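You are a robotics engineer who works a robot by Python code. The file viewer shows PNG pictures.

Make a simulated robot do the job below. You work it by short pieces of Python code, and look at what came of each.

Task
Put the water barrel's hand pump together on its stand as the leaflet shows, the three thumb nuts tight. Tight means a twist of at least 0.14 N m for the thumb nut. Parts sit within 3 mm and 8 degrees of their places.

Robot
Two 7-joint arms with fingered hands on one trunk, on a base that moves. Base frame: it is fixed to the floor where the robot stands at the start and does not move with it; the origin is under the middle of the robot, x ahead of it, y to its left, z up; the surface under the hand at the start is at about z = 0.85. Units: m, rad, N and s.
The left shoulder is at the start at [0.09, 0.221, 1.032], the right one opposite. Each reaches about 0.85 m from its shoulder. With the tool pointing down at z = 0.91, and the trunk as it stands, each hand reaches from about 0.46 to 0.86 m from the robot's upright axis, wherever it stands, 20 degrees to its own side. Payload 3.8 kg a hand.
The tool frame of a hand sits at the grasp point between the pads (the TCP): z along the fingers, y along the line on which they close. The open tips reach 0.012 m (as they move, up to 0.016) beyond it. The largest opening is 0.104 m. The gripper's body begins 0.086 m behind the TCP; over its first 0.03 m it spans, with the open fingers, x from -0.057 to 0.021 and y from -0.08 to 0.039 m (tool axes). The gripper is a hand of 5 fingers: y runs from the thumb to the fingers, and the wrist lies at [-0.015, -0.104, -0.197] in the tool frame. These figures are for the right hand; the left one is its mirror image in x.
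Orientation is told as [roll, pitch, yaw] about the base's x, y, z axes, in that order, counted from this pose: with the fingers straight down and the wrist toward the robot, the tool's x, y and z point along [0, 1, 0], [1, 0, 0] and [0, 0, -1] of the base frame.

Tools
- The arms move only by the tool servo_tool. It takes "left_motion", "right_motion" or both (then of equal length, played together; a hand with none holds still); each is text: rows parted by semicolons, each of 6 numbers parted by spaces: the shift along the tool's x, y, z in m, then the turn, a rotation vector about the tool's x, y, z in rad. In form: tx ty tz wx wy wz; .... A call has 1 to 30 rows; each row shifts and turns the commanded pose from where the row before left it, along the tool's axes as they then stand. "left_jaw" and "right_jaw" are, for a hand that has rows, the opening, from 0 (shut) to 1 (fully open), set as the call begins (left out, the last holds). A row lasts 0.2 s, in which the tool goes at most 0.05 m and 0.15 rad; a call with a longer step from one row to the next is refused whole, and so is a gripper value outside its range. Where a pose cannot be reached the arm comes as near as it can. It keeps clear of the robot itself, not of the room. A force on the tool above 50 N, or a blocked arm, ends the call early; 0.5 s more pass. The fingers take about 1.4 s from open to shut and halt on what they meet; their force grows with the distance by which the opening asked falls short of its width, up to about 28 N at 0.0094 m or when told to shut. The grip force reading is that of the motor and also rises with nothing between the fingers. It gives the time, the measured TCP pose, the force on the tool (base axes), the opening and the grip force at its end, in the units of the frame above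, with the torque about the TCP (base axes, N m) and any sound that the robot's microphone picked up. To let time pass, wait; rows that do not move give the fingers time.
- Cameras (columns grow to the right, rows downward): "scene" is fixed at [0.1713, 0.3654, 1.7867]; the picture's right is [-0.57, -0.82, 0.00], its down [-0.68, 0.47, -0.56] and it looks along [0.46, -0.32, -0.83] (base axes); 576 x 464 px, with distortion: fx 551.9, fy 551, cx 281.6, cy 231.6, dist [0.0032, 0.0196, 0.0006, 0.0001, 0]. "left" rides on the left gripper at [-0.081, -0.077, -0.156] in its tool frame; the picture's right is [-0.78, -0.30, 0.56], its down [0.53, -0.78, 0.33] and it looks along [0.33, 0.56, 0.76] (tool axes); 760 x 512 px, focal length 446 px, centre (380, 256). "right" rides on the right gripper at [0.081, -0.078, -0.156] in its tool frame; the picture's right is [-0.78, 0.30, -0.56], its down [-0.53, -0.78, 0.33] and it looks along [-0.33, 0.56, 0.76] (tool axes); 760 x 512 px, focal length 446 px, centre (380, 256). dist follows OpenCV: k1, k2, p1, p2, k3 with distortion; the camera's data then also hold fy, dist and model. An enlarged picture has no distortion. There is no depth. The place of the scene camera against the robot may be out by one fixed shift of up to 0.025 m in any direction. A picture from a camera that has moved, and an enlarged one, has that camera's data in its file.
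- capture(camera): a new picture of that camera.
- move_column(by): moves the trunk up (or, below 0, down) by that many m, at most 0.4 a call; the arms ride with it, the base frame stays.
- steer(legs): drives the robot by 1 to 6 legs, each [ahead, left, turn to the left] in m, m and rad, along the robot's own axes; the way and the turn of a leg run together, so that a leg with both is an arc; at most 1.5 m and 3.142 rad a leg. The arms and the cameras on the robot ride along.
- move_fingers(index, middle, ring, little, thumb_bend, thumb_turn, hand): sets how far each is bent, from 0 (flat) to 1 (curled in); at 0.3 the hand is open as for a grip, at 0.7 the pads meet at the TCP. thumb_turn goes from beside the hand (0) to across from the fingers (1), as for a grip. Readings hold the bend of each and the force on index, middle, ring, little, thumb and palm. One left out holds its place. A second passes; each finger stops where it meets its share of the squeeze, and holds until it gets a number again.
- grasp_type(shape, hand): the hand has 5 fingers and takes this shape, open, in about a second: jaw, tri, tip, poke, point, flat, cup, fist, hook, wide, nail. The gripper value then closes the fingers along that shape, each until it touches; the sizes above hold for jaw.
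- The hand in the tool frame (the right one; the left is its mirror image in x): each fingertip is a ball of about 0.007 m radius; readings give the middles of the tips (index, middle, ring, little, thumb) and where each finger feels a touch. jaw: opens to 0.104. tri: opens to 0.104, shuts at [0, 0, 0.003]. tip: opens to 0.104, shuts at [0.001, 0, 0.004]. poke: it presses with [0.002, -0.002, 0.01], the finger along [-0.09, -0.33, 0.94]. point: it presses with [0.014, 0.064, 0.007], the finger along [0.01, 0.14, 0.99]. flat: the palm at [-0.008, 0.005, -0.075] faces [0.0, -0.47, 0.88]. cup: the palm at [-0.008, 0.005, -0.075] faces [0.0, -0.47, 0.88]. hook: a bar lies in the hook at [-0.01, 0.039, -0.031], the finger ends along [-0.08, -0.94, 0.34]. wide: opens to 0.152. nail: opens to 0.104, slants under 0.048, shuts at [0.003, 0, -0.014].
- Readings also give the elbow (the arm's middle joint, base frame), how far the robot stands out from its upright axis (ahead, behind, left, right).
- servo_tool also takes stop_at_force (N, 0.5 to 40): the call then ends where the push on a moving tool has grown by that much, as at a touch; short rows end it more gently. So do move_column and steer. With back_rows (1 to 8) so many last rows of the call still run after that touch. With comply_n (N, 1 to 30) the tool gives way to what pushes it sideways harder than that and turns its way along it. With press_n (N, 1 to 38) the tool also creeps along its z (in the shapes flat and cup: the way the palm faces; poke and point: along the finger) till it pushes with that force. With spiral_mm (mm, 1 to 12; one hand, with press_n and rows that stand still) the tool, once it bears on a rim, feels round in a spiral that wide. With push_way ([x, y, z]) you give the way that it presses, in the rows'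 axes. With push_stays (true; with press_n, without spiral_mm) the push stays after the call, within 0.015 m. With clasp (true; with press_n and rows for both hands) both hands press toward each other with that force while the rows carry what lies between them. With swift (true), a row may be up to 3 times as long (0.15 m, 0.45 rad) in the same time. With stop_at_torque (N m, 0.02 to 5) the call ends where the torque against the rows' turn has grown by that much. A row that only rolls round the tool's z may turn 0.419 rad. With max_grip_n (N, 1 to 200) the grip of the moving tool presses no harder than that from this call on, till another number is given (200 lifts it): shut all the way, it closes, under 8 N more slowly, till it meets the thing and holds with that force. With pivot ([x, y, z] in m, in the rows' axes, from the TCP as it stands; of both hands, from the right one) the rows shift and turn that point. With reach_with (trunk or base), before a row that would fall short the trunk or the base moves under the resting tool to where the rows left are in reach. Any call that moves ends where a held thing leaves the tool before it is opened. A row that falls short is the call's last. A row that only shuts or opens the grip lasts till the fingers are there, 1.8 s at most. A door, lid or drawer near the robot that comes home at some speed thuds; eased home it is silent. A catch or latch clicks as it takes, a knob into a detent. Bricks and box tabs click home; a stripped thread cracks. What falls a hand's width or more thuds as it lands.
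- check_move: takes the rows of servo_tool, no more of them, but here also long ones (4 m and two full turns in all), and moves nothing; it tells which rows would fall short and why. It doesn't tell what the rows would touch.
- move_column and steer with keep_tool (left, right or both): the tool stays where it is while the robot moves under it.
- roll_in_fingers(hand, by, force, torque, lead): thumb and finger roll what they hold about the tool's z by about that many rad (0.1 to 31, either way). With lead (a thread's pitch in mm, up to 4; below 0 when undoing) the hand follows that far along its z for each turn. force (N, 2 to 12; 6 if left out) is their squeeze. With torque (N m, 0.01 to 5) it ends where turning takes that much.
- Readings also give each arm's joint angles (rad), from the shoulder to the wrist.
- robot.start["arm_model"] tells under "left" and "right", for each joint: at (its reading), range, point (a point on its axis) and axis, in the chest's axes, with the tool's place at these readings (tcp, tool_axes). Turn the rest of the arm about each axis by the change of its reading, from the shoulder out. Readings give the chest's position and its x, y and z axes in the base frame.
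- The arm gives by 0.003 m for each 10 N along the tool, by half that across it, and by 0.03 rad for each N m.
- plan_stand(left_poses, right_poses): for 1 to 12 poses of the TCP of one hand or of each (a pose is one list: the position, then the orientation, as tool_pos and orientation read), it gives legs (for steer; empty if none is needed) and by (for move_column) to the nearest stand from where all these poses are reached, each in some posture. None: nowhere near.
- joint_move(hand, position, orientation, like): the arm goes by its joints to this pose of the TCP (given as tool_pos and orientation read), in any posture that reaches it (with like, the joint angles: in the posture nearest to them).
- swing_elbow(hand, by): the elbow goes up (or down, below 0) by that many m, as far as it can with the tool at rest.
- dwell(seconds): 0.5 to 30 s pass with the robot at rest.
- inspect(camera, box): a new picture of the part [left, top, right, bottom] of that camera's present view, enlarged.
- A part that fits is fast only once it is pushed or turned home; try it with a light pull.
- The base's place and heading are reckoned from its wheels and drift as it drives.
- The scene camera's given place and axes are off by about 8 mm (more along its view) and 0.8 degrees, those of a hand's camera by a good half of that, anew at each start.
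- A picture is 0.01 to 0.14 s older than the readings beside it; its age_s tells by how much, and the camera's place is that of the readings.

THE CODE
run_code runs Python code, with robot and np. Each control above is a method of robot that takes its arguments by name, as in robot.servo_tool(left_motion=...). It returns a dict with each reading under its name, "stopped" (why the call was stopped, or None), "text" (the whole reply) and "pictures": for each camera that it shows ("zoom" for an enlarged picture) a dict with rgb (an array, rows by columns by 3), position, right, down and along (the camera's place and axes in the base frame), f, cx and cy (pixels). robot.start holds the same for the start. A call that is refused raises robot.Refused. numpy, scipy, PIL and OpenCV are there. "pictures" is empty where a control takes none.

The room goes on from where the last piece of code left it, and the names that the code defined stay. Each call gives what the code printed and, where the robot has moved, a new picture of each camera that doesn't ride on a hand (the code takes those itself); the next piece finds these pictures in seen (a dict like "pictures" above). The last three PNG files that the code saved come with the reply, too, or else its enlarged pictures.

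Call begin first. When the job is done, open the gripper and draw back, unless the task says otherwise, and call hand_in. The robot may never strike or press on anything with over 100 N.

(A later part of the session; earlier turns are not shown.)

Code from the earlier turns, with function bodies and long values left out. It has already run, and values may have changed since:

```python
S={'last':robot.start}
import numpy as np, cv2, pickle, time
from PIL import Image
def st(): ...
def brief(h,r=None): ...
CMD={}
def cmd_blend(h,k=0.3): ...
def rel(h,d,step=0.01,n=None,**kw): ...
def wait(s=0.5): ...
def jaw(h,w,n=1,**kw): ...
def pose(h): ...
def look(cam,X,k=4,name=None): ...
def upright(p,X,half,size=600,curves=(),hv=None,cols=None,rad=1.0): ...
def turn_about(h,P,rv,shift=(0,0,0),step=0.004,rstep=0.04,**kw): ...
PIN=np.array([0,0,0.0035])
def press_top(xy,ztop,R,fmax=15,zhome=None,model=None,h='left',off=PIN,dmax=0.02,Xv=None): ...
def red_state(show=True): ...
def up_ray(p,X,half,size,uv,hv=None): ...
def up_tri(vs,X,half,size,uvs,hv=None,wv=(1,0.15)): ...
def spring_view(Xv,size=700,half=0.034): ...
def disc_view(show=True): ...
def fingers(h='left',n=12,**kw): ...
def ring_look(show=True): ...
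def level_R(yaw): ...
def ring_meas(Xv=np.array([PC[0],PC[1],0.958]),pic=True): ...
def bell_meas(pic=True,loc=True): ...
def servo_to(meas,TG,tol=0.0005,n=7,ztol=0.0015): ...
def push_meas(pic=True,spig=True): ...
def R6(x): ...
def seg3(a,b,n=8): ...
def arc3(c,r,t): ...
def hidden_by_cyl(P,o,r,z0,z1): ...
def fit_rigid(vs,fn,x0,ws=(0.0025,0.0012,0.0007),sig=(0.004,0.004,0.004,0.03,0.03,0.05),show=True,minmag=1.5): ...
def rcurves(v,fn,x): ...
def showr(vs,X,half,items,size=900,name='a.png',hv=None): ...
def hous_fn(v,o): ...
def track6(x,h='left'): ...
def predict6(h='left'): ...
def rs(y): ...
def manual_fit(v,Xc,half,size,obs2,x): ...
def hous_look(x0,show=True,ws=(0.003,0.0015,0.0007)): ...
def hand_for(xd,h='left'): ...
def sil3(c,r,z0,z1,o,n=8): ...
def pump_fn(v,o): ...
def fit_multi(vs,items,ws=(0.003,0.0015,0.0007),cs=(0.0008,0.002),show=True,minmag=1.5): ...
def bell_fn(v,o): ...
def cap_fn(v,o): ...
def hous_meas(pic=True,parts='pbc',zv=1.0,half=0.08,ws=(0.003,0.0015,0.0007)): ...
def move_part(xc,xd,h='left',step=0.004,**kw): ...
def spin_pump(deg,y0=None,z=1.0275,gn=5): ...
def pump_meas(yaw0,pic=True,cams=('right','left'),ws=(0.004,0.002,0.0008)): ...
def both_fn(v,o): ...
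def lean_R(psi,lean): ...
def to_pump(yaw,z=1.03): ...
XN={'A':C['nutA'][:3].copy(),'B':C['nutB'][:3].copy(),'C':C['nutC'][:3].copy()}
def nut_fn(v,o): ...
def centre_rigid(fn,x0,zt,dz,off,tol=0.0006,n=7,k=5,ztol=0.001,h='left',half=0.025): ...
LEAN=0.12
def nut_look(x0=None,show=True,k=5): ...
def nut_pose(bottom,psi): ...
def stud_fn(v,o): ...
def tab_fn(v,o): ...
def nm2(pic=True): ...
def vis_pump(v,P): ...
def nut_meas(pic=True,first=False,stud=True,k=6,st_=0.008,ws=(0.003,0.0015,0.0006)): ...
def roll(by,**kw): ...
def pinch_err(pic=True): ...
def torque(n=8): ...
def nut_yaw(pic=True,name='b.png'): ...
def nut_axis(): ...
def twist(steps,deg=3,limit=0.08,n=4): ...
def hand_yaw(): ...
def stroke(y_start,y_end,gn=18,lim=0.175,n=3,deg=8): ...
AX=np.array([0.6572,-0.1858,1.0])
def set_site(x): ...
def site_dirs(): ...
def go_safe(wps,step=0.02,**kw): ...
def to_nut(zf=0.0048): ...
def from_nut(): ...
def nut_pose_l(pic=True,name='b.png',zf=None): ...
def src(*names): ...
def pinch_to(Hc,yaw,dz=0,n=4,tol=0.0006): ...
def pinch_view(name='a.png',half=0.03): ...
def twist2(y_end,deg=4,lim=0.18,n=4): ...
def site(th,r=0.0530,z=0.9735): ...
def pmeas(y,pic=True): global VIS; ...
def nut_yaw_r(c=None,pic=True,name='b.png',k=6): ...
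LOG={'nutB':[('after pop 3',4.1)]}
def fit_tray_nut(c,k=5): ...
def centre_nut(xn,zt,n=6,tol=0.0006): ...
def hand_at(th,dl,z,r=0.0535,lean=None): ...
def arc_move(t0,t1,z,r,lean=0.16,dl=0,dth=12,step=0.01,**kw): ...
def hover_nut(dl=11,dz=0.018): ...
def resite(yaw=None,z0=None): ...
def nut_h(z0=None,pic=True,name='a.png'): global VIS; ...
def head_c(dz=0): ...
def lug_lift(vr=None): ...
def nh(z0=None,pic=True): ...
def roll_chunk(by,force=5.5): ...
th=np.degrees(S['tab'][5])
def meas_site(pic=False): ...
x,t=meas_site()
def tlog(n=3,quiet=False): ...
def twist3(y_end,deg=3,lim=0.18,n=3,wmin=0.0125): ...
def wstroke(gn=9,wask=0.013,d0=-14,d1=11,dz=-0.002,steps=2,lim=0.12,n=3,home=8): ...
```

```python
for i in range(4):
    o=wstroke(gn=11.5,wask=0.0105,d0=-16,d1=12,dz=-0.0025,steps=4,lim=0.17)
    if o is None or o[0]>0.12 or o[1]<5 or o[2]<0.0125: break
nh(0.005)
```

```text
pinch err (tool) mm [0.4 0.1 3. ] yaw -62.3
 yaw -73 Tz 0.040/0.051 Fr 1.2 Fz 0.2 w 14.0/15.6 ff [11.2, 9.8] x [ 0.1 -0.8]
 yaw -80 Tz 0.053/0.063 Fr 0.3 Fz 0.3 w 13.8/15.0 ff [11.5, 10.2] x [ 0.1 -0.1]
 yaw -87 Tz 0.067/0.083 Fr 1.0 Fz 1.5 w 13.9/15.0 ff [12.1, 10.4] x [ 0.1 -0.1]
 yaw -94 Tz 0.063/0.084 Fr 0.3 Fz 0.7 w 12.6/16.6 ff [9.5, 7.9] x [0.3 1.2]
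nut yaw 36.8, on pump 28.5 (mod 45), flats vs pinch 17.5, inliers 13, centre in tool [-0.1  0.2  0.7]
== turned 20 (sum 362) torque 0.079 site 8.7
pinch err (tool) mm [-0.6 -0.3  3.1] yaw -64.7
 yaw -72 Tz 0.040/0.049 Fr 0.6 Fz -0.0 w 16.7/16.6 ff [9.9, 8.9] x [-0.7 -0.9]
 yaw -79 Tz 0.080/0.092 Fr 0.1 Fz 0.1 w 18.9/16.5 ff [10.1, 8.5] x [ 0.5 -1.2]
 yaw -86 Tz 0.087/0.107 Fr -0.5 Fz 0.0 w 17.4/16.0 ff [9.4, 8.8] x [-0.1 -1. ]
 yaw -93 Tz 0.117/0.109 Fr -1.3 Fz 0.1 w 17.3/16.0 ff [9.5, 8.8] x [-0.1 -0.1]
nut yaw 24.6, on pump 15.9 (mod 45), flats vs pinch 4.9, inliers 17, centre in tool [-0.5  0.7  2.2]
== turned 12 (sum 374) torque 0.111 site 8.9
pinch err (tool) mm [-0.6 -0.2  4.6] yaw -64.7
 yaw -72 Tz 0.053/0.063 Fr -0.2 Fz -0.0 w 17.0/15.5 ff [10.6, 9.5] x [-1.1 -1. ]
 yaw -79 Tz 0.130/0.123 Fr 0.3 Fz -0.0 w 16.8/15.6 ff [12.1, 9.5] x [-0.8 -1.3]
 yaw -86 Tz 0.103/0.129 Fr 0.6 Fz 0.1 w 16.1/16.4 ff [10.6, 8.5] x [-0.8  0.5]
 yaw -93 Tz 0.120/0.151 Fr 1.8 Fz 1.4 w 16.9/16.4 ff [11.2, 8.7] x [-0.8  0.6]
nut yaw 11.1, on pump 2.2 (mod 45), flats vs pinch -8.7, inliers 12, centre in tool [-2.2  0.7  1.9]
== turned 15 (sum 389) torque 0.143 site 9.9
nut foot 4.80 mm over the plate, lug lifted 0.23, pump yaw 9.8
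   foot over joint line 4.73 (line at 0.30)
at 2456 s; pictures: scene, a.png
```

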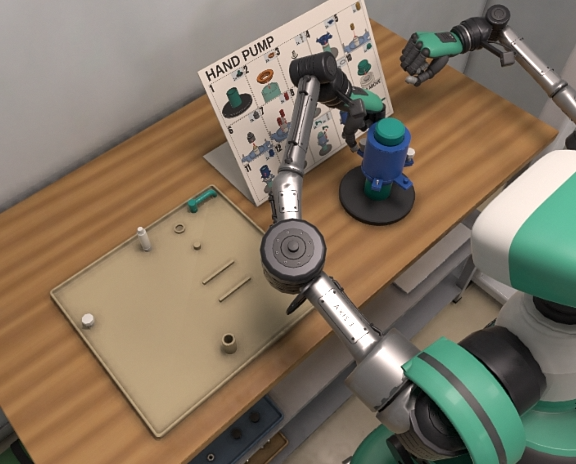

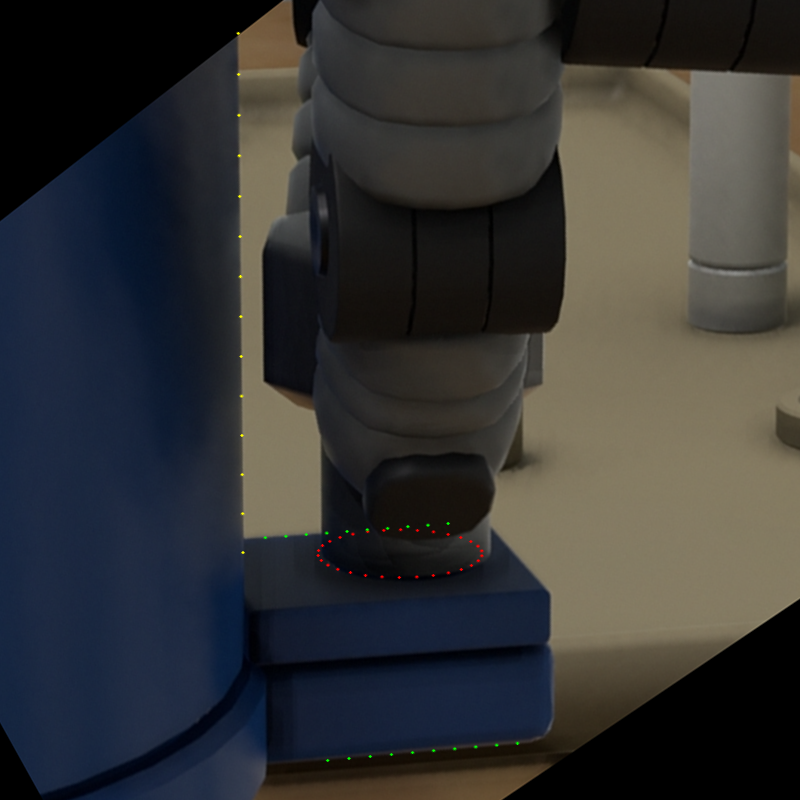

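```python
o=wstroke(gn=12,wask=0.0105,d0=-16,d1=12,dz=-0.0025,steps=6,lim=0.19,n=5)
```

```text
pinch err (tool) mm [0.9 0.2 2.9] yaw -63.9
 yaw -69 Tz 0.052/0.058 Fr 0.1 Fz 0.5 w 15.8/16.0 ff [11.4, 10.7] x [-0.3 -1.3]
 yaw -74 Tz 0.094/0.073 Fr -1.0 Fz 0.0 w 14.0/16.0 ff [10.9, 10.0] x [-0.3 -1.3]
 yaw -78 Tz 0.114/0.135 Fr 0.1 Fz 0.2 w 14.0/16.0 ff [11.6, 9.3] x [-0.3 -1.3]
 yaw -83 Tz 0.132/0.129 Fr -0.6 Fz 0.2 w 14.4/16.0 ff [12.1, 9.4] x [-0.3 -1.3]
 yaw -88 Tz 0.146/0.155 Fr -1.1 Fz -0.1 w 14.5/16.0 ff [12.4, 9.3] x [-0.3 -1.3]
 yaw -92 Tz 0.070/0.113 Fr -2.5 Fz 0.1 w 16.0/15.0 ff [11.7, 10.1] x [-0.7  0.5]
nut yaw 6.7, on pump 42.0 (mod 45), flats vs pinch -14.2, inliers 27, centre in tool [ 0.6 -1.   0.8]
== turned 5 (sum 394) torque 0.103 site 10.8
at 2488 s; pictures: scene, 3581_zoom.png
```

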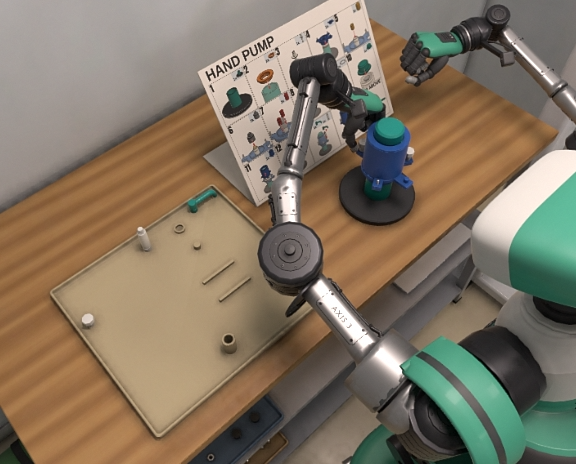

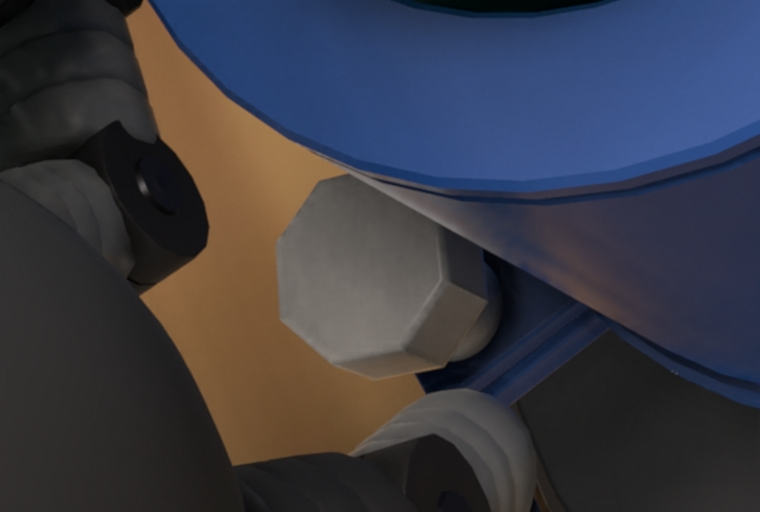

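```python
def twist3(y_end,deg=3,lim=0.18,n=3,wmin=0.012,fr=0.4):
    tz=0;best=0;S['fr']=fr
    while hand_yaw()>y_end+0.5:
        d=min(deg,hand_yaw()-y_end);th,ur,ut=site_dirs();sh=-np.clip(0.0003*(fr-S['fr']),-0.0006,0.0006)*ur
        turn_about('left',nut_axis(),[0,0,-np.radians(d)],shift=sh,rstep=0.03);a,b,tp,r=tlog(n);tz=0.35*a+0.65*b;best=max(best,tz)
        if tz>lim or r['left_width']<wmin or abs(tp[:,0]).max()>5 or (best>0.12 and tz<best-0.04): break
    return best
o=wstroke(gn=12.5,wask=0.0105,d0=-16,d1=12,dz=-0.0025,steps=7,lim=0.19,n=5)
```

```text
pinch err (tool) mm [ 0.3 -0.3  4.5] yaw -62.5
 yaw -70 Tz 0.016/0.032 Fr -0.0 Fz 0.9 w 19.1/16.7 ff [4.6, 4.4] x [-2.2 -0.4]
 yaw -74 Tz 0.026/0.038 Fr 0.3 Fz 0.8 w 16.4/17.6 ff [4.5, 4.8] x [ 0.  -1.7]
 yaw -78 Tz 0.052/0.053 Fr -0.5 Fz 0.7 w 16.4/14.0 ff [10.9, 10.6] x [-0.2 -1.1]
 yaw -82 Tz 0.086/0.108 Fr -0.7 Fz 0.5 w 16.3/14.5 ff [11.2, 10.4] x [-0.2 -1.1]
 yaw -86 Tz 0.062/0.093 Fr -1.8 Fz 0.4 w 16.7/14.7 ff [9.7, 10.2] x [-0.2 -0.8]
 yaw -90 Tz 0.092/0.113 Fr -1.3 Fz 0.2 w 16.7/13.9 ff [9.9, 10.1] x [-0.2 -0.4]
 yaw -94 Tz 0.078/0.106 Fr -2.1 Fz 0.1 w 16.1/15.6 ff [9.3, 9.5] x [-0.5  0.4]
nut yaw 2.2, on pump 39.2 (mod 45), flats vs pinch -16.8, inliers 19, centre in tool [ 1.9 -0.8  0.4]
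== turned 2 (sum 396) torque 0.106 site 8.0
at 2523 s; pictures: scene, 3636_zoom.png
```

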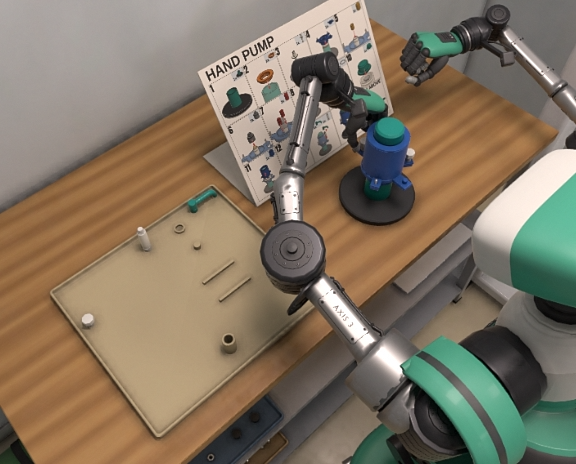

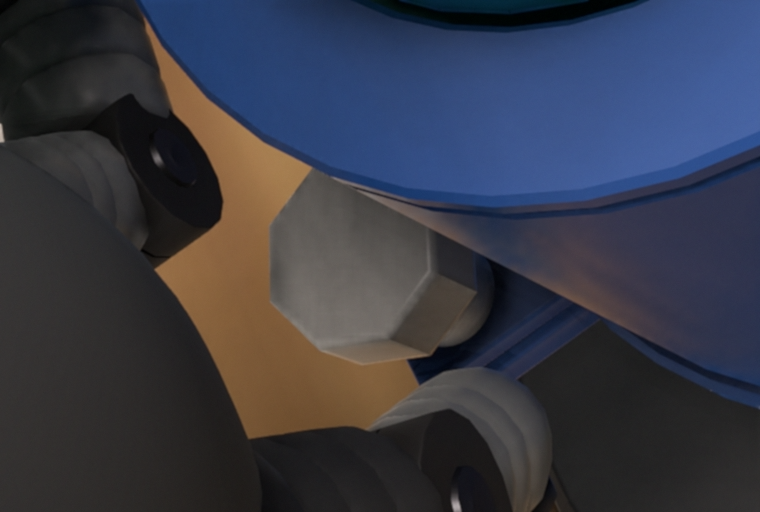

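```python
def twist3(y_end,deg=3,lim=0.18,n=3,wmin=0.012):
    tz=0;best=0
    while hand_yaw()>y_end+0.5:
        d=min(deg,hand_yaw()-y_end)
        turn_about('left',nut_axis(),[0,0,-np.radians(d)],rstep=0.03);a,b,tp,r=tlog(n);tz=0.35*a+0.65*b;best=max(best,tz)
        if tz>lim or r['left_width']<wmin or abs(tp[:,0]).max()>5 or (best>0.12 and tz<best-0.035): break
    return best
def squeeze(gn,wask,tries=3):
    for t in range(tries):
        jaw('left',wask,max_grip_n=gn)
        for i in range(6):
            r=wait(0.5);f=np.array(r['left_finger forces'])[[0,4]]
            if i>=1 and f.mean()>gn-1.6: return True
        print('   weak squeeze',f);
        if t<tries-1: jaw('left',0.024);wait(0.6)
    return False
def tstroke(gn=12.5,wask=0.0100,d0=-16,d1=12,dz=-0.0025,deg=4,lim=0.19,n=4,out=0.0004):
    th=np.degrees(S['tab'][5]);_,ur,ut=site_dirs()
    if not pinch_to(head_c()+out*ur,th-90-d0,dz,n=4,tol=0.0007): return None
    squeeze(gn,wask);tlog(2)
    tz=twist3(th-90-d1,deg=deg,lim=lim,n=n)
    w=st()['left_width'];jaw('left',0.029);wait(0.8)
    if hand_yaw()>th-90-10: turn_about('left',nut_axis(),[0,0,np.radians(th-90-11-hand_yaw())],rstep=0.05);wait()
    x,t=meas_site();a=(np.degrees(x[5])-t)%45
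    d=(S['a']-a+15)%45-15;S['a']=a;S['turned']+=d
    print('== turned %.0f (sum %.0f) peak torque %.3f site %.1f'%(d,S['turned'],tz,t));LOG.setdefault(S['nut'],[]).append((round(S['turned'],1),round(tz,3)));return tz,d,w
o=tstroke()
```

```text
pinch err (tool) mm [-0.4 -0.4  3.5] yaw -65.6
 yaw -66 Tz -0.015/0.014 Fr 0.1 Fz -0.1 w 18.3/16.5 ff [11.5, 11.4] x [-1.1 -1.4]
 yaw -70 Tz 0.043/0.056 Fr 1.3 Fz -0.0 w 18.4/16.5 ff [12.0, 10.6] x [-1.1 -1.4]
 yaw -74 Tz 0.098/0.099 Fr 1.3 Fz 0.0 w 15.4/15.7 ff [13.0, 10.6] x [ 0.  -0.1]
 yaw -78 Tz 0.148/0.134 Fr 0.8 Fz 0.1 w 15.5/15.2 ff [13.2, 10.0] x [-0.8 -0.6]
 yaw -82 Tz 0.160/0.158 Fr 1.2 Fz 0.4 w 15.4/16.5 ff [13.1, 10.7] x [-1.8 -1.2]
 yaw -86 Tz 0.140/0.133 Fr 0.7 Fz 0.3 w 15.5/16.2 ff [13.1, 10.9] x [-0.6 -2.5]
 yaw -90 Tz 0.128/0.178 Fr 0.4 Fz 0.6 w 15.7/15.8 ff [12.5, 10.1] x [-0.6 -0.9]
 yaw -94 Tz 0.130/0.158 Fr 0.7 Fz 0.1 w 15.7/15.8 ff [12.3, 9.8] x [-0.6 -0.9]
nut yaw 42.5, on pump 34.6 (mod 45), flats vs pinch -21.5, inliers 15, centre in tool [-5.1 -0.9  2. ]
== turned 6 (sum 402) peak torque 0.160 site 9.8
at 2553 s; pictures: scene, 3682_zoom.png
```

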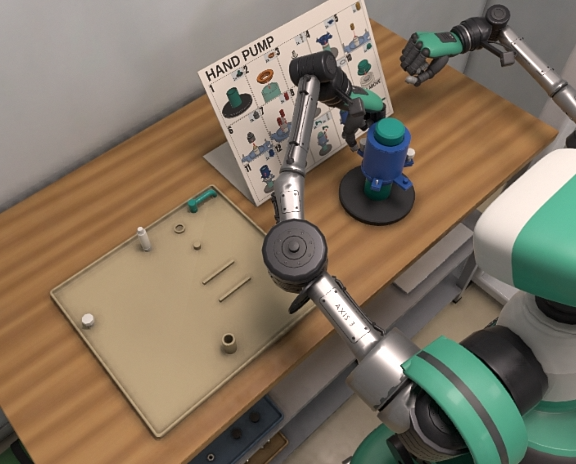

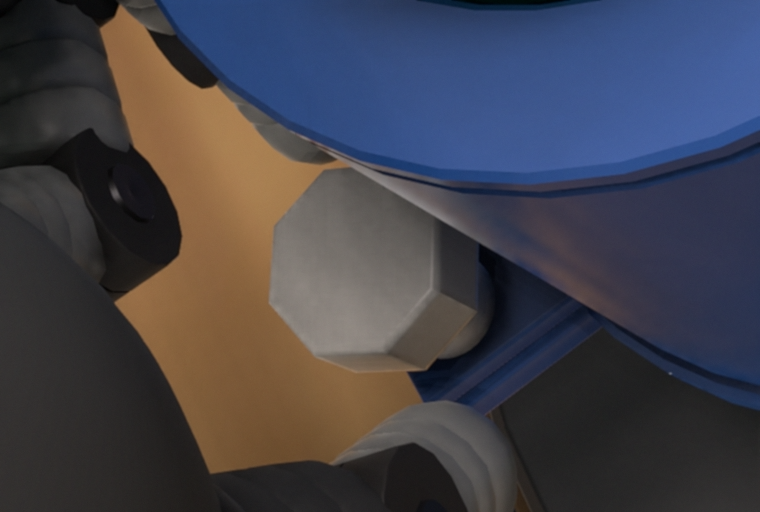

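```python
def twist3(y_end,deg=3,lim=0.18,n=3,wmin=0.012,P0=None):
    tz=0;best=0;sh=np.zeros(3);th,ur,ut=site_dirs()
    while hand_yaw()>y_end+0.5:
        d=min(deg,hand_yaw()-y_end)
        turn_about('left',nut_axis(),[0,0,-np.radians(d)],shift=sh,rstep=0.03);a,b,tp,r=tlog(n);tz=0.35*a+0.65*b;best=max(best,tz)
        if P0 is not None:
            p,R=pose('left');e=P0-(p+R@np.array([0,0,0.0037]));print('      pose err r %.1f z %.1f'%(e@ur*1000,e[2]*1000));sh=0.35*((e@ur)*ur+[0,0,e[2]])
        if tz>lim or r['left_width']<wmin or abs(tp[:,0]).max()>5 or (best>0.12 and tz<best-0.035): break
    return best
def tstroke(gn=12.5,wask=0.0100,d0=-16,d1=12,dz=-0.0025,deg=4,lim=0.19,n=4,out=-0.0003):
    th=np.degrees(S['tab'][5]);_,ur,ut=site_dirs();P0=head_c(dz)+out*ur
    if not pinch_to(head_c()+out*ur,th-90-d0,dz,n=4,tol=0.0007): return None
    squeeze(gn,wask);tlog(2)
    tz=twist3(th-90-d1,deg=deg,lim=lim,n=n,P0=P0)
    w=st()['left_width'];jaw('left',0.029);wait(0.8)
    if hand_yaw()>th-90-10: turn_about('left',nut_axis(),[0,0,np.radians(th-90-11-hand_yaw())],rstep=0.05);wait()
    x,t=meas_site();a=(np.degrees(x[5])-t)%45
    d=(S['a']-a+15)%45-15;S['a']=a;S['turned']+=d
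    print('== turned %.0f (sum %.0f) peak torque %.3f site %.1f'%(d,S['turned'],tz,t));LOG.setdefault(S['nut'],[]).append((round(S['turned'],1),round(tz,3)));return tz,d,w
nh(0.0048,pic=False)
o=tstroke(gn=13)
```

```text
nut foot 4.50 mm over the plate, lug lifted 0.14, pump yaw 9.6
   foot over joint line 4.44 (line at 0.20)
pinch err (tool) mm [-0.8 -0.2  3.7] yaw -64.1
   weak squeeze [11.2 11. ]
   weak squeeze [11.4 11.3]
 yaw -64 Tz -0.020/0.002 Fr -0.5 Fz -0.1 w 14.8/14.2 ff [12.0, 11.9] x [ 0.3 -0.5]
 yaw -68 Tz 0.022/0.036 Fr 0.8 Fz 1.5 w 14.9/13.6 ff [12.9, 12.5] x [ 0.3 -1.3]
      pose err r -0.2 z 1.1
 yaw -72 Tz 0.073/0.071 Fr 0.8 Fz 1.0 w 14.9/15.1 ff [13.4, 12.4] x [-0.4 -1.3]
      pose err r 0.1 z 1.0
 yaw -76 Tz 0.105/0.098 Fr 0.8 Fz 0.2 w 14.9/15.1 ff [13.6, 11.7] x [-0.4 -0.3]
      pose err r 0.2 z -0.8
 yaw -80 Tz 0.117/0.126 Fr -0.4 Fz 0.1 w 14.1/13.6 ff [11.1, 10.7] x [-2.   0.3]
      pose err r 1.4 z 0.9
 yaw -84 Tz 0.140/0.129 Fr -1.0 Fz -0.1 w 14.5/13.8 ff [12.1, 11.2] x [-2.  -0.9]
      pose err r 0.9 z 0.7
 yaw -88 Tz 0.112/0.109 Fr -2.7 Fz -0.1 w 14.1/14.3 ff [12.1, 11.1] x [-0.1 -1. ]
      pose err r 1.0 z 0.0
 yaw -92 Tz 0.097/0.106 Fr -3.8 Fz 0.1 w 14.4/14.7 ff [11.4, 10.9] x [-1.   0.4]
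      pose err r 2.5 z 0.4
nut yaw 39.2, on pump 29.6 (mod 45), flats vs pinch 18.4, inliers 17, centre in tool [ 1.8 -1.1  0.1]
== turned 3 (sum 406) peak torque 0.133 site 9.8
at 2601 s; pictures: scene, 3684_zoom.png, 3757_zoom.png
```

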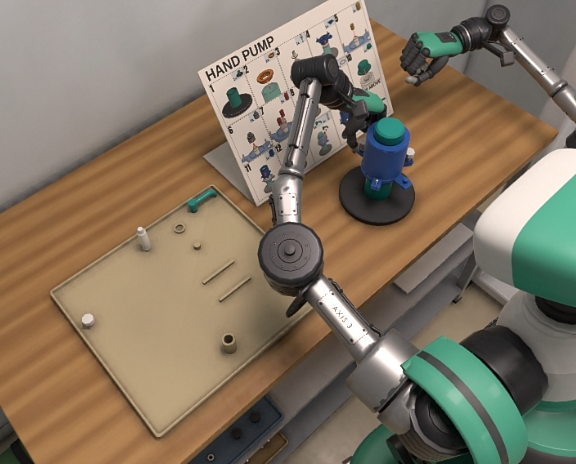

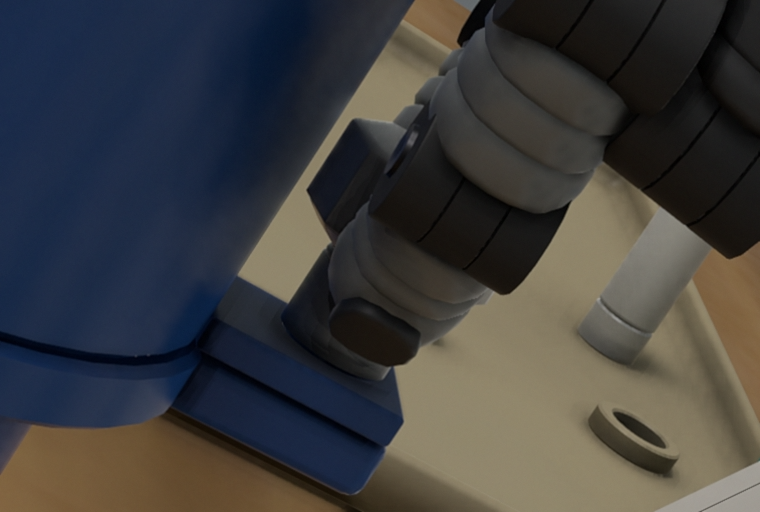

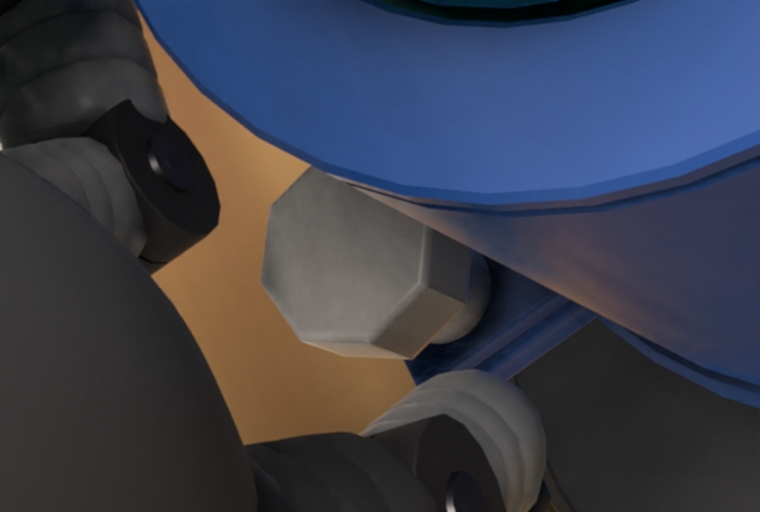

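```python
o=tstroke(gn=12.5,d0=-13,d1=13,out=0.0018,deg=4.4,n=5)
```

```text
pinch err (tool) mm [ 0.6 -0.2  4.3] yaw -66.4
 yaw -67 Tz -0.005/0.014 Fr -0.2 Fz 0.0 w 15.9/15.0 ff [11.6, 11.5] x [0.8 0. ]
 yaw -72 Tz 0.028/0.030 Fr -0.5 Fz -0.0 w 15.6/16.1 ff [10.9, 10.6] x [0.8 1. ]
      pose err r 0.1 z -0.3
 yaw -76 Tz 0.072/0.067 Fr 0.4 Fz 0.7 w 15.9/16.0 ff [12.0, 10.7] x [0.8 0.1]
      pose err r 0.5 z 0.1
 yaw -80 Tz 0.116/0.115 Fr -1.7 Fz -0.0 w 17.2/15.9 ff [12.1, 9.7] x [ 0.8 -1.2]
      pose err r 0.6 z 0.6
 yaw -85 Tz 0.154/0.144 Fr -0.4 Fz 0.1 w 17.2/15.9 ff [12.7, 10.1] x [ 0.8 -1.2]
      pose err r 0.9 z 0.1
 yaw -89 Tz 0.086/0.112 Fr 1.8 Fz 0.8 w 16.4/14.8 ff [11.1, 10.4] x [-1.2  1.4]
      pose err r -2.0 z -1.3
nut yaw 36.8, on pump 27.0 (mod 45), flats vs pinch 14.9, inliers 22, centre in tool [-3.4  1.1  2.4]
== turned 3 (sum 409) peak torque 0.147 site 10.5
at 2633 s; pictures: scene, 3810_zoom.png
```

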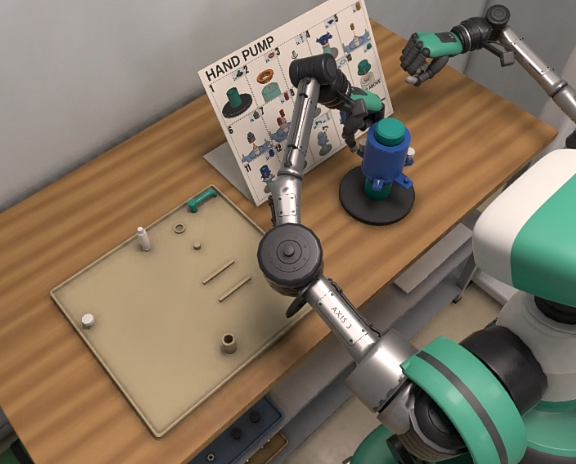

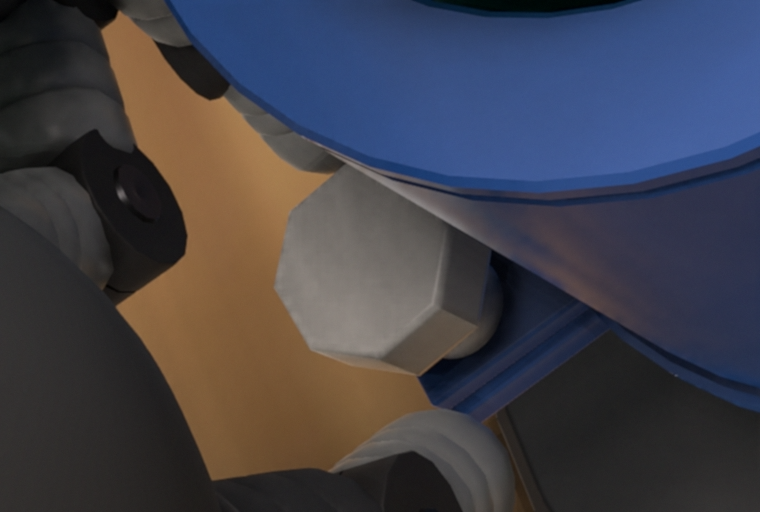

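```python
def leave_nut():
    th=np.degrees(S['tab'][5]);_,ur,ut=site_dirs();p,R=CMD['left']
    go_safe([(p+[0,0,0.02]+0.002*ur,R)],step=0.005,stop_at_force=2.5)
    return go_safe([hand_at(th,0,1.0,0.063,0.16)],step=0.006,stop_at_force=2.5)
def walk(t0,t1,z,lag,wj,r=0.056,lean=0.18):
    """from the ring at z=1.0: straddle the thing at heading t0 and push it round to t1"""
    jaw('left',wj,max_grip_n=5);th=hand_yaw()+90
    if not arc_move(th,t0,1.0,0.063): return False
    wait();cmd_blend('left',0.4)
    if not go_safe([hand_at(t0,2,max(z,0.988),r+0.002,lean),hand_at(t0,2,z,r,lean)],step=0.003,stop_at_force=2): return False
    s=np.sign(t1-t0)
    ok=arc_move(t0,t1+s*lag,z,r,lean=lean,dl=2,dth=8,step=0.003,stop_at_force=2.5);wait();print(ok,brief('left'))
    if not ok: return False
    go_safe([hand_at(t1,2,z,r+0.001,lean)],step=0.003,stop_at_force=2.5)
    return go_safe([hand_at(t1,0,1.0,0.063,0.16)],step=0.006,stop_at_force=2.5)
leave_nut();wait();XPU=pmeas(10,pic=False);resite(np.degrees(XPU[5]),0.0047);ya_=nut_yaw_r(pic=False);LOG['A'].append(('right cam on pump',(ya_-np.degrees(S['tab'][5]))%45))
t2=np.degrees(XPU[5])+120
print(walk(t2,9,0.953,10.5,0.036));wait()
XPU=pmeas(9)
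```

```text
pump [ 0.6576 -0.1848  0.9502 -0.0034  0.0019] yaw 10.25
nut foot 4.85 mm over the plate, lug lifted 0.40, pump yaw 10.3
nut yaw 40.2, on pump 30.0 (mod 45), side offset -0.8 mm
True left pos [ 0.7144 -0.1897  0.9568] rpy [-0.175 -0.005 -1.634] F [-0.2, -0.2, 0.3] T [0.02, -0.03, 0.0] w 0.0361 grip 0.0 ff [0.0, 0.0, 0.0, 0.0, 0.1, 0.0] stop=None
True
r 0 bot:0.08(24) sil:0.43(24) tab0:0.15(29) tab2:0.52(21) capb:0.09(8) stud0:0.42(16) stud2:0.27(5)
l 0 bot:0.13(17) sil:0.07(28) tab0:0.05(14) tab1:0.27(15) capb:0.57(16) hole:0.19(16) captop:0.34(12) stud0:0.12(8)
right dv [ 0.4 -1.4  0.3 -0.7  0.6 -0.8]
left dv [-1.2  0.4  0.1 -2.  -0.5  0.6]
pump [ 0.6577 -0.1843  0.9502 -0.004  -0.0001] yaw 6.27
at 2677 s; pictures: scene, a.png
```

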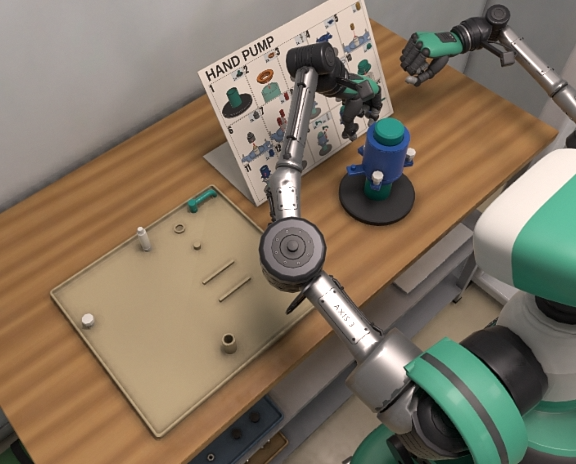

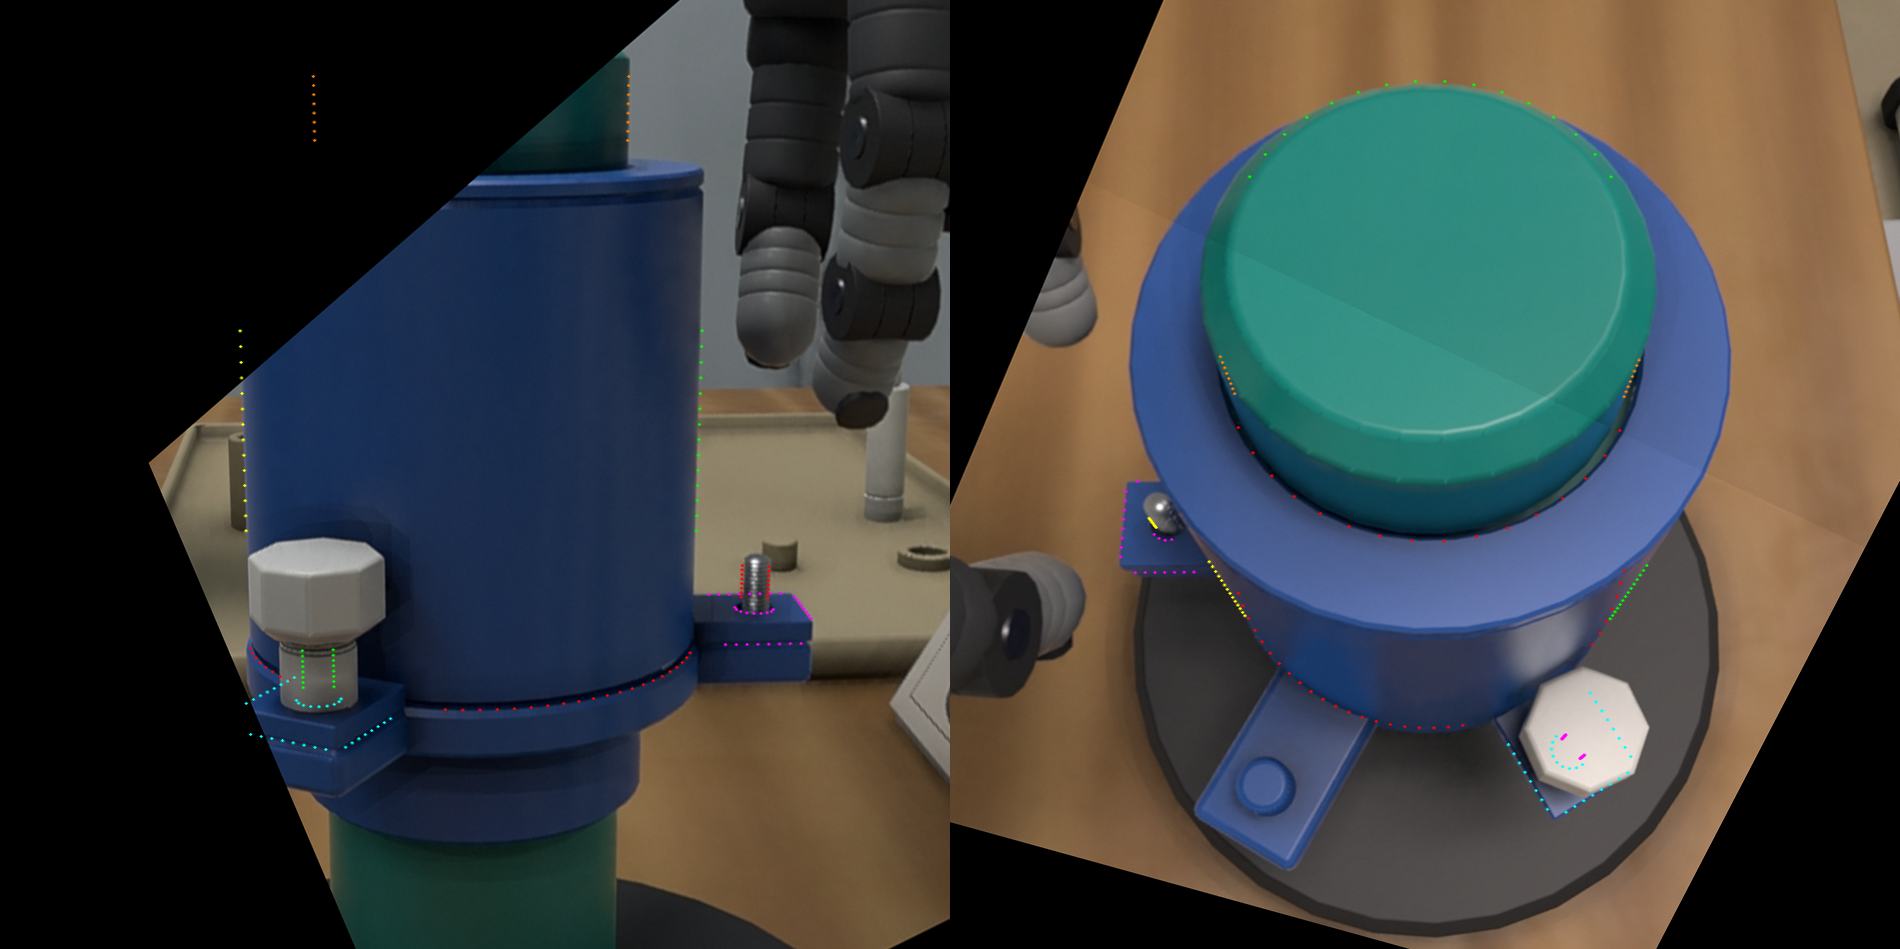

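```python
set_site(np.r_[0.6576,-0.1850,0.95,0,0,XPU[5]]);S['lift']=0
th,ur,ut=site_dirs()
jaw('left',0.034,max_grip_n=5)
RC_=lean_R(np.radians(5),LEAN)
w=[(site(8,0.085,1.03),lean_R(th-np.pi/2+0.1,LEAN)),(site(10,0.088,1.09),lean_R(th-np.pi/2+0.45,0.05)),([0.70,0.0,1.10],lean_R(-0.5,0.08)),([0.70,0.25,1.06],RC_),(np.r_[XN['C'][:2],1.0],RC_)]
ok=go_safe(w,step=0.025);wait();cmd_blend('left',0.4)
if ok: go_safe([(np.r_[XN['C'][:2]+[-0.001,-0.001],0.915],RC_)],step=0.01,stop_at_force=3);wait()
print(ok,brief('left'));xn=fit_tray_nut(XN['C'])
v=look('left',np.r_[XN['C'][:2],0.87],2);Image.fromarray(upright(v,np.r_[XN['C'][:2],0.87],0.08,700)).save('b.png')
```

```text
True left pos [0.7217 0.4319 0.9134] rpy [-0.119  0.     0.086] F [-0.6, -0.8, 0.5] T [0.02, 0.01, 0.0] w 0.0336 grip 0.1 ff [0.0, 0.0, 0.0, 0.0, 0.1, 0.1] stop=None
40 [ 0.7206  0.4335  0.8567  0.0001 -0.0001  0.0039] 0.22627767295563844
at 2692 s; pictures: scene, a.png, b.png
```

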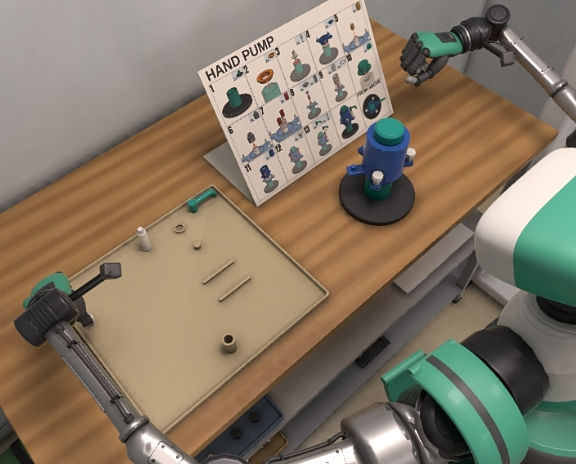

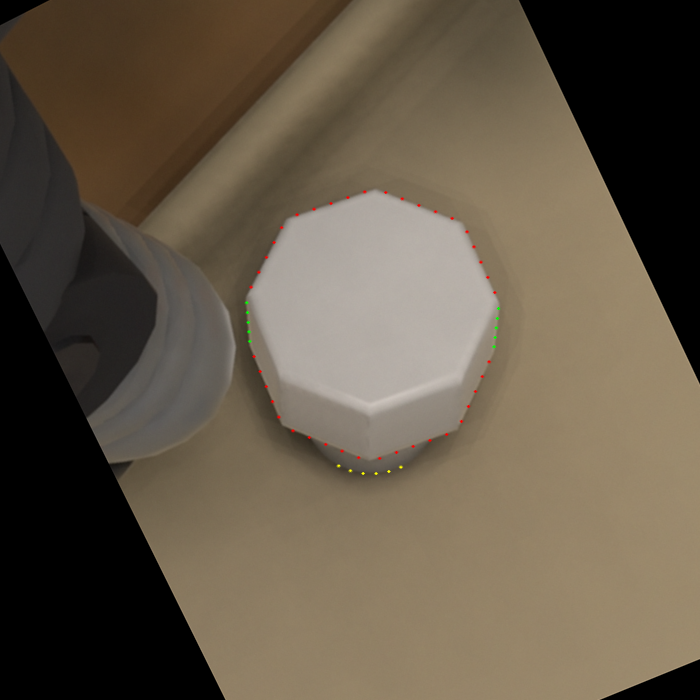

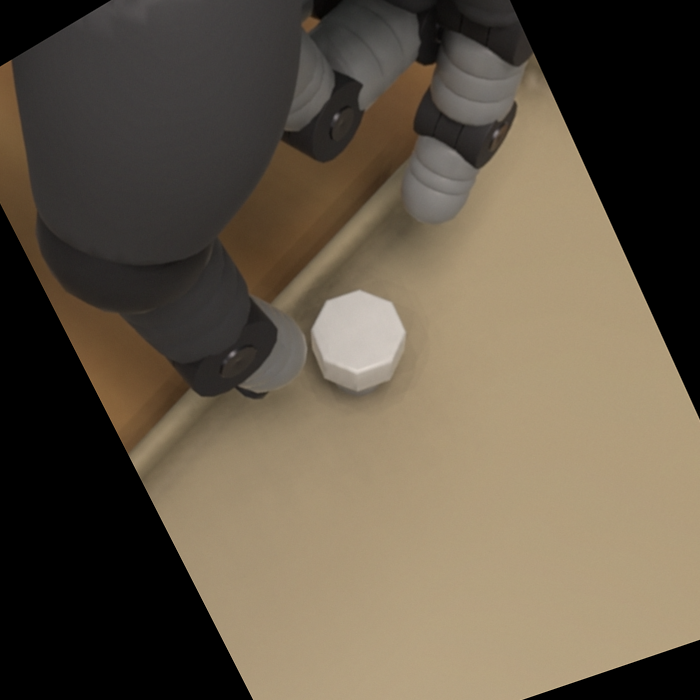

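```python
RN=lean_R(np.radians(22.7),LEAN)
go_safe([(np.r_[xn[:2],0.897]-RN@PIN,RN)],step=0.006,stop_at_force=2);wait();cmd_blend('left',0.3)
xn=fit_tray_nut(xn)
xn=centre_nut(xn,0.8752,n=8,tol=0.0009)
p,R=pose('left');e=R.T@(np.r_[xn[:2],0.8752]-(p+R@PIN));print(e)
if abs(e[0])<0.0016 and abs(e[2])<0.002 and abs(e[1])<0.003:
    track6(xn);jaw('left',0.0,max_grip_n=3.5);wait(1.0);wait(1.0);tlog(2)
    rel('left',[0,0,0.012],step=0.003);rel('left',[0,0,0.05],step=0.01);wait();print(brief('left'))
    x=nut_look()
```

```text
30 [ 0.7203  0.4342  0.8568  0.0001 -0.      0.0163] 0.934916482730596
[  1.   -1.  -23.2] [-2.9  2.3  2.5] [ 0.2 -1.8 -0.9] [ 2.9 -0.4 -0.5] [ 0.4  0.1 -0. ] 
[-0.      0.0004  0.    ]
 yaw 23 Tz 0.015/0.000 Fr -0.3 Fz 0.9 w 12.3/17.3 ff [4.1, 4.1] x [-0.5  0.5]
left pos [0.7219 0.4321 0.9421] rpy [-0.119 -0.001  0.393] F [0.0, -0.6, -0.6] T [-0.02, -0.01, -0.01] w 0.0147 grip 3.2 ff [4.0, 0.0, 0.0, 0.1, 4.0, 0.0] stop=None
pose [ 0.7176  0.4333  0.9198 -0.0097  0.0152] yaw 0.37 lhead:0.08(25) lhs:0.07(10) lfoot:0.01(8)
head centre in tool [ 0.5 -1.9  3.6] axis [-0.116  0.019 -0.993]
at 2708 s; pictures: scene, a.png
```

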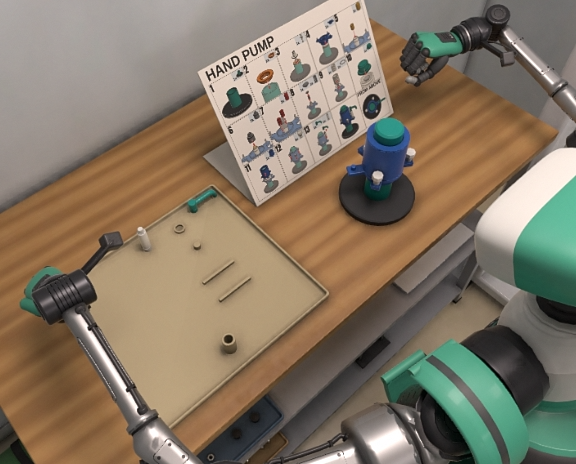

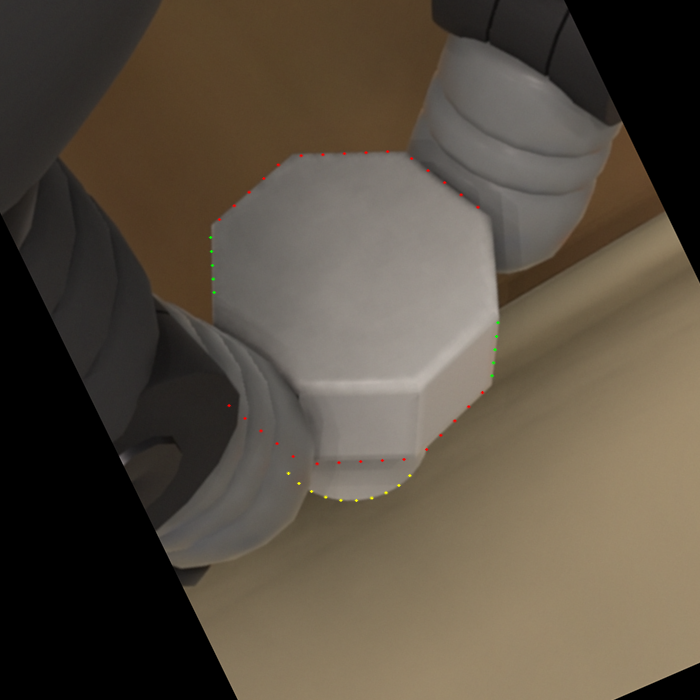

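```python
th,ur,ut=site_dirs();PSI=th-np.pi/2-0.19;SF=S['stud'][:3].copy();print(np.degrees(th),SF)
p=CMD['left'][0]
w=[([p[0]-0.02,p[1]-0.02,1.05],CMD['left'][1]),([0.69,0.2,1.07],lean_R(-0.1,0.1)),([0.72,-0.03,1.09],lean_R(-0.7,0.08)),nut_pose(SF+0.035*ur+[0,0,0.115],th-np.pi/2+0.4),nut_pose(SF+0.03*ur+[0,0,0.055],th-np.pi/2)]
ok=go_safe(w,step=0.02);wait();cmd_blend('left',0.4)
if ok: ok=go_safe([nut_pose(SF+0.012*ur+[0,0,0.020],PSI)],step=0.005,stop_at_force=2);wait()
print(ok,brief('left'))
x=nut_meas(first=True)
```

```text
6.271906597429194 [ 0.7095 -0.18    0.95  ]
True left pos [ 0.7221 -0.1816  0.9917] rpy [-0.117 -0.019 -1.654] F [0.0, 0.5, 0.4] T [-0.01, -0.01, 0.03] w 0.0136 grip 3.6 ff [3.7, 0.0, 0.0, 0.0, 3.8, 0.0] stop=None
r 0 head:0.12(2) hs:0.02(6) shank:0.09(13) foot:0.06(14)
r 1 tab:0.14(19) wall:0.06(14)
r 2 ribsil:0.07(19) ribdome:0.14(9)
l 0 head:0.07(24) hs:0.10(10) foot:0.18(7)
l 1 tab:0.14(20) wall:0.03(14) top:0.02(4)
l 2 ribsil:0.07(16) ribdome:0.04(9)
right dv [-0.2 -1.3  1.2 -1.8  0.2 -0.9]
left dv [-0.  -0.3 -0.2 -0.1 -0.1 -0. ]
nut foot - stud foot mm [10.8  3.3 19.1] tilt [-0.001  0.   ] yaw -117.1
at 2722 s; pictures: scene, a.png
```

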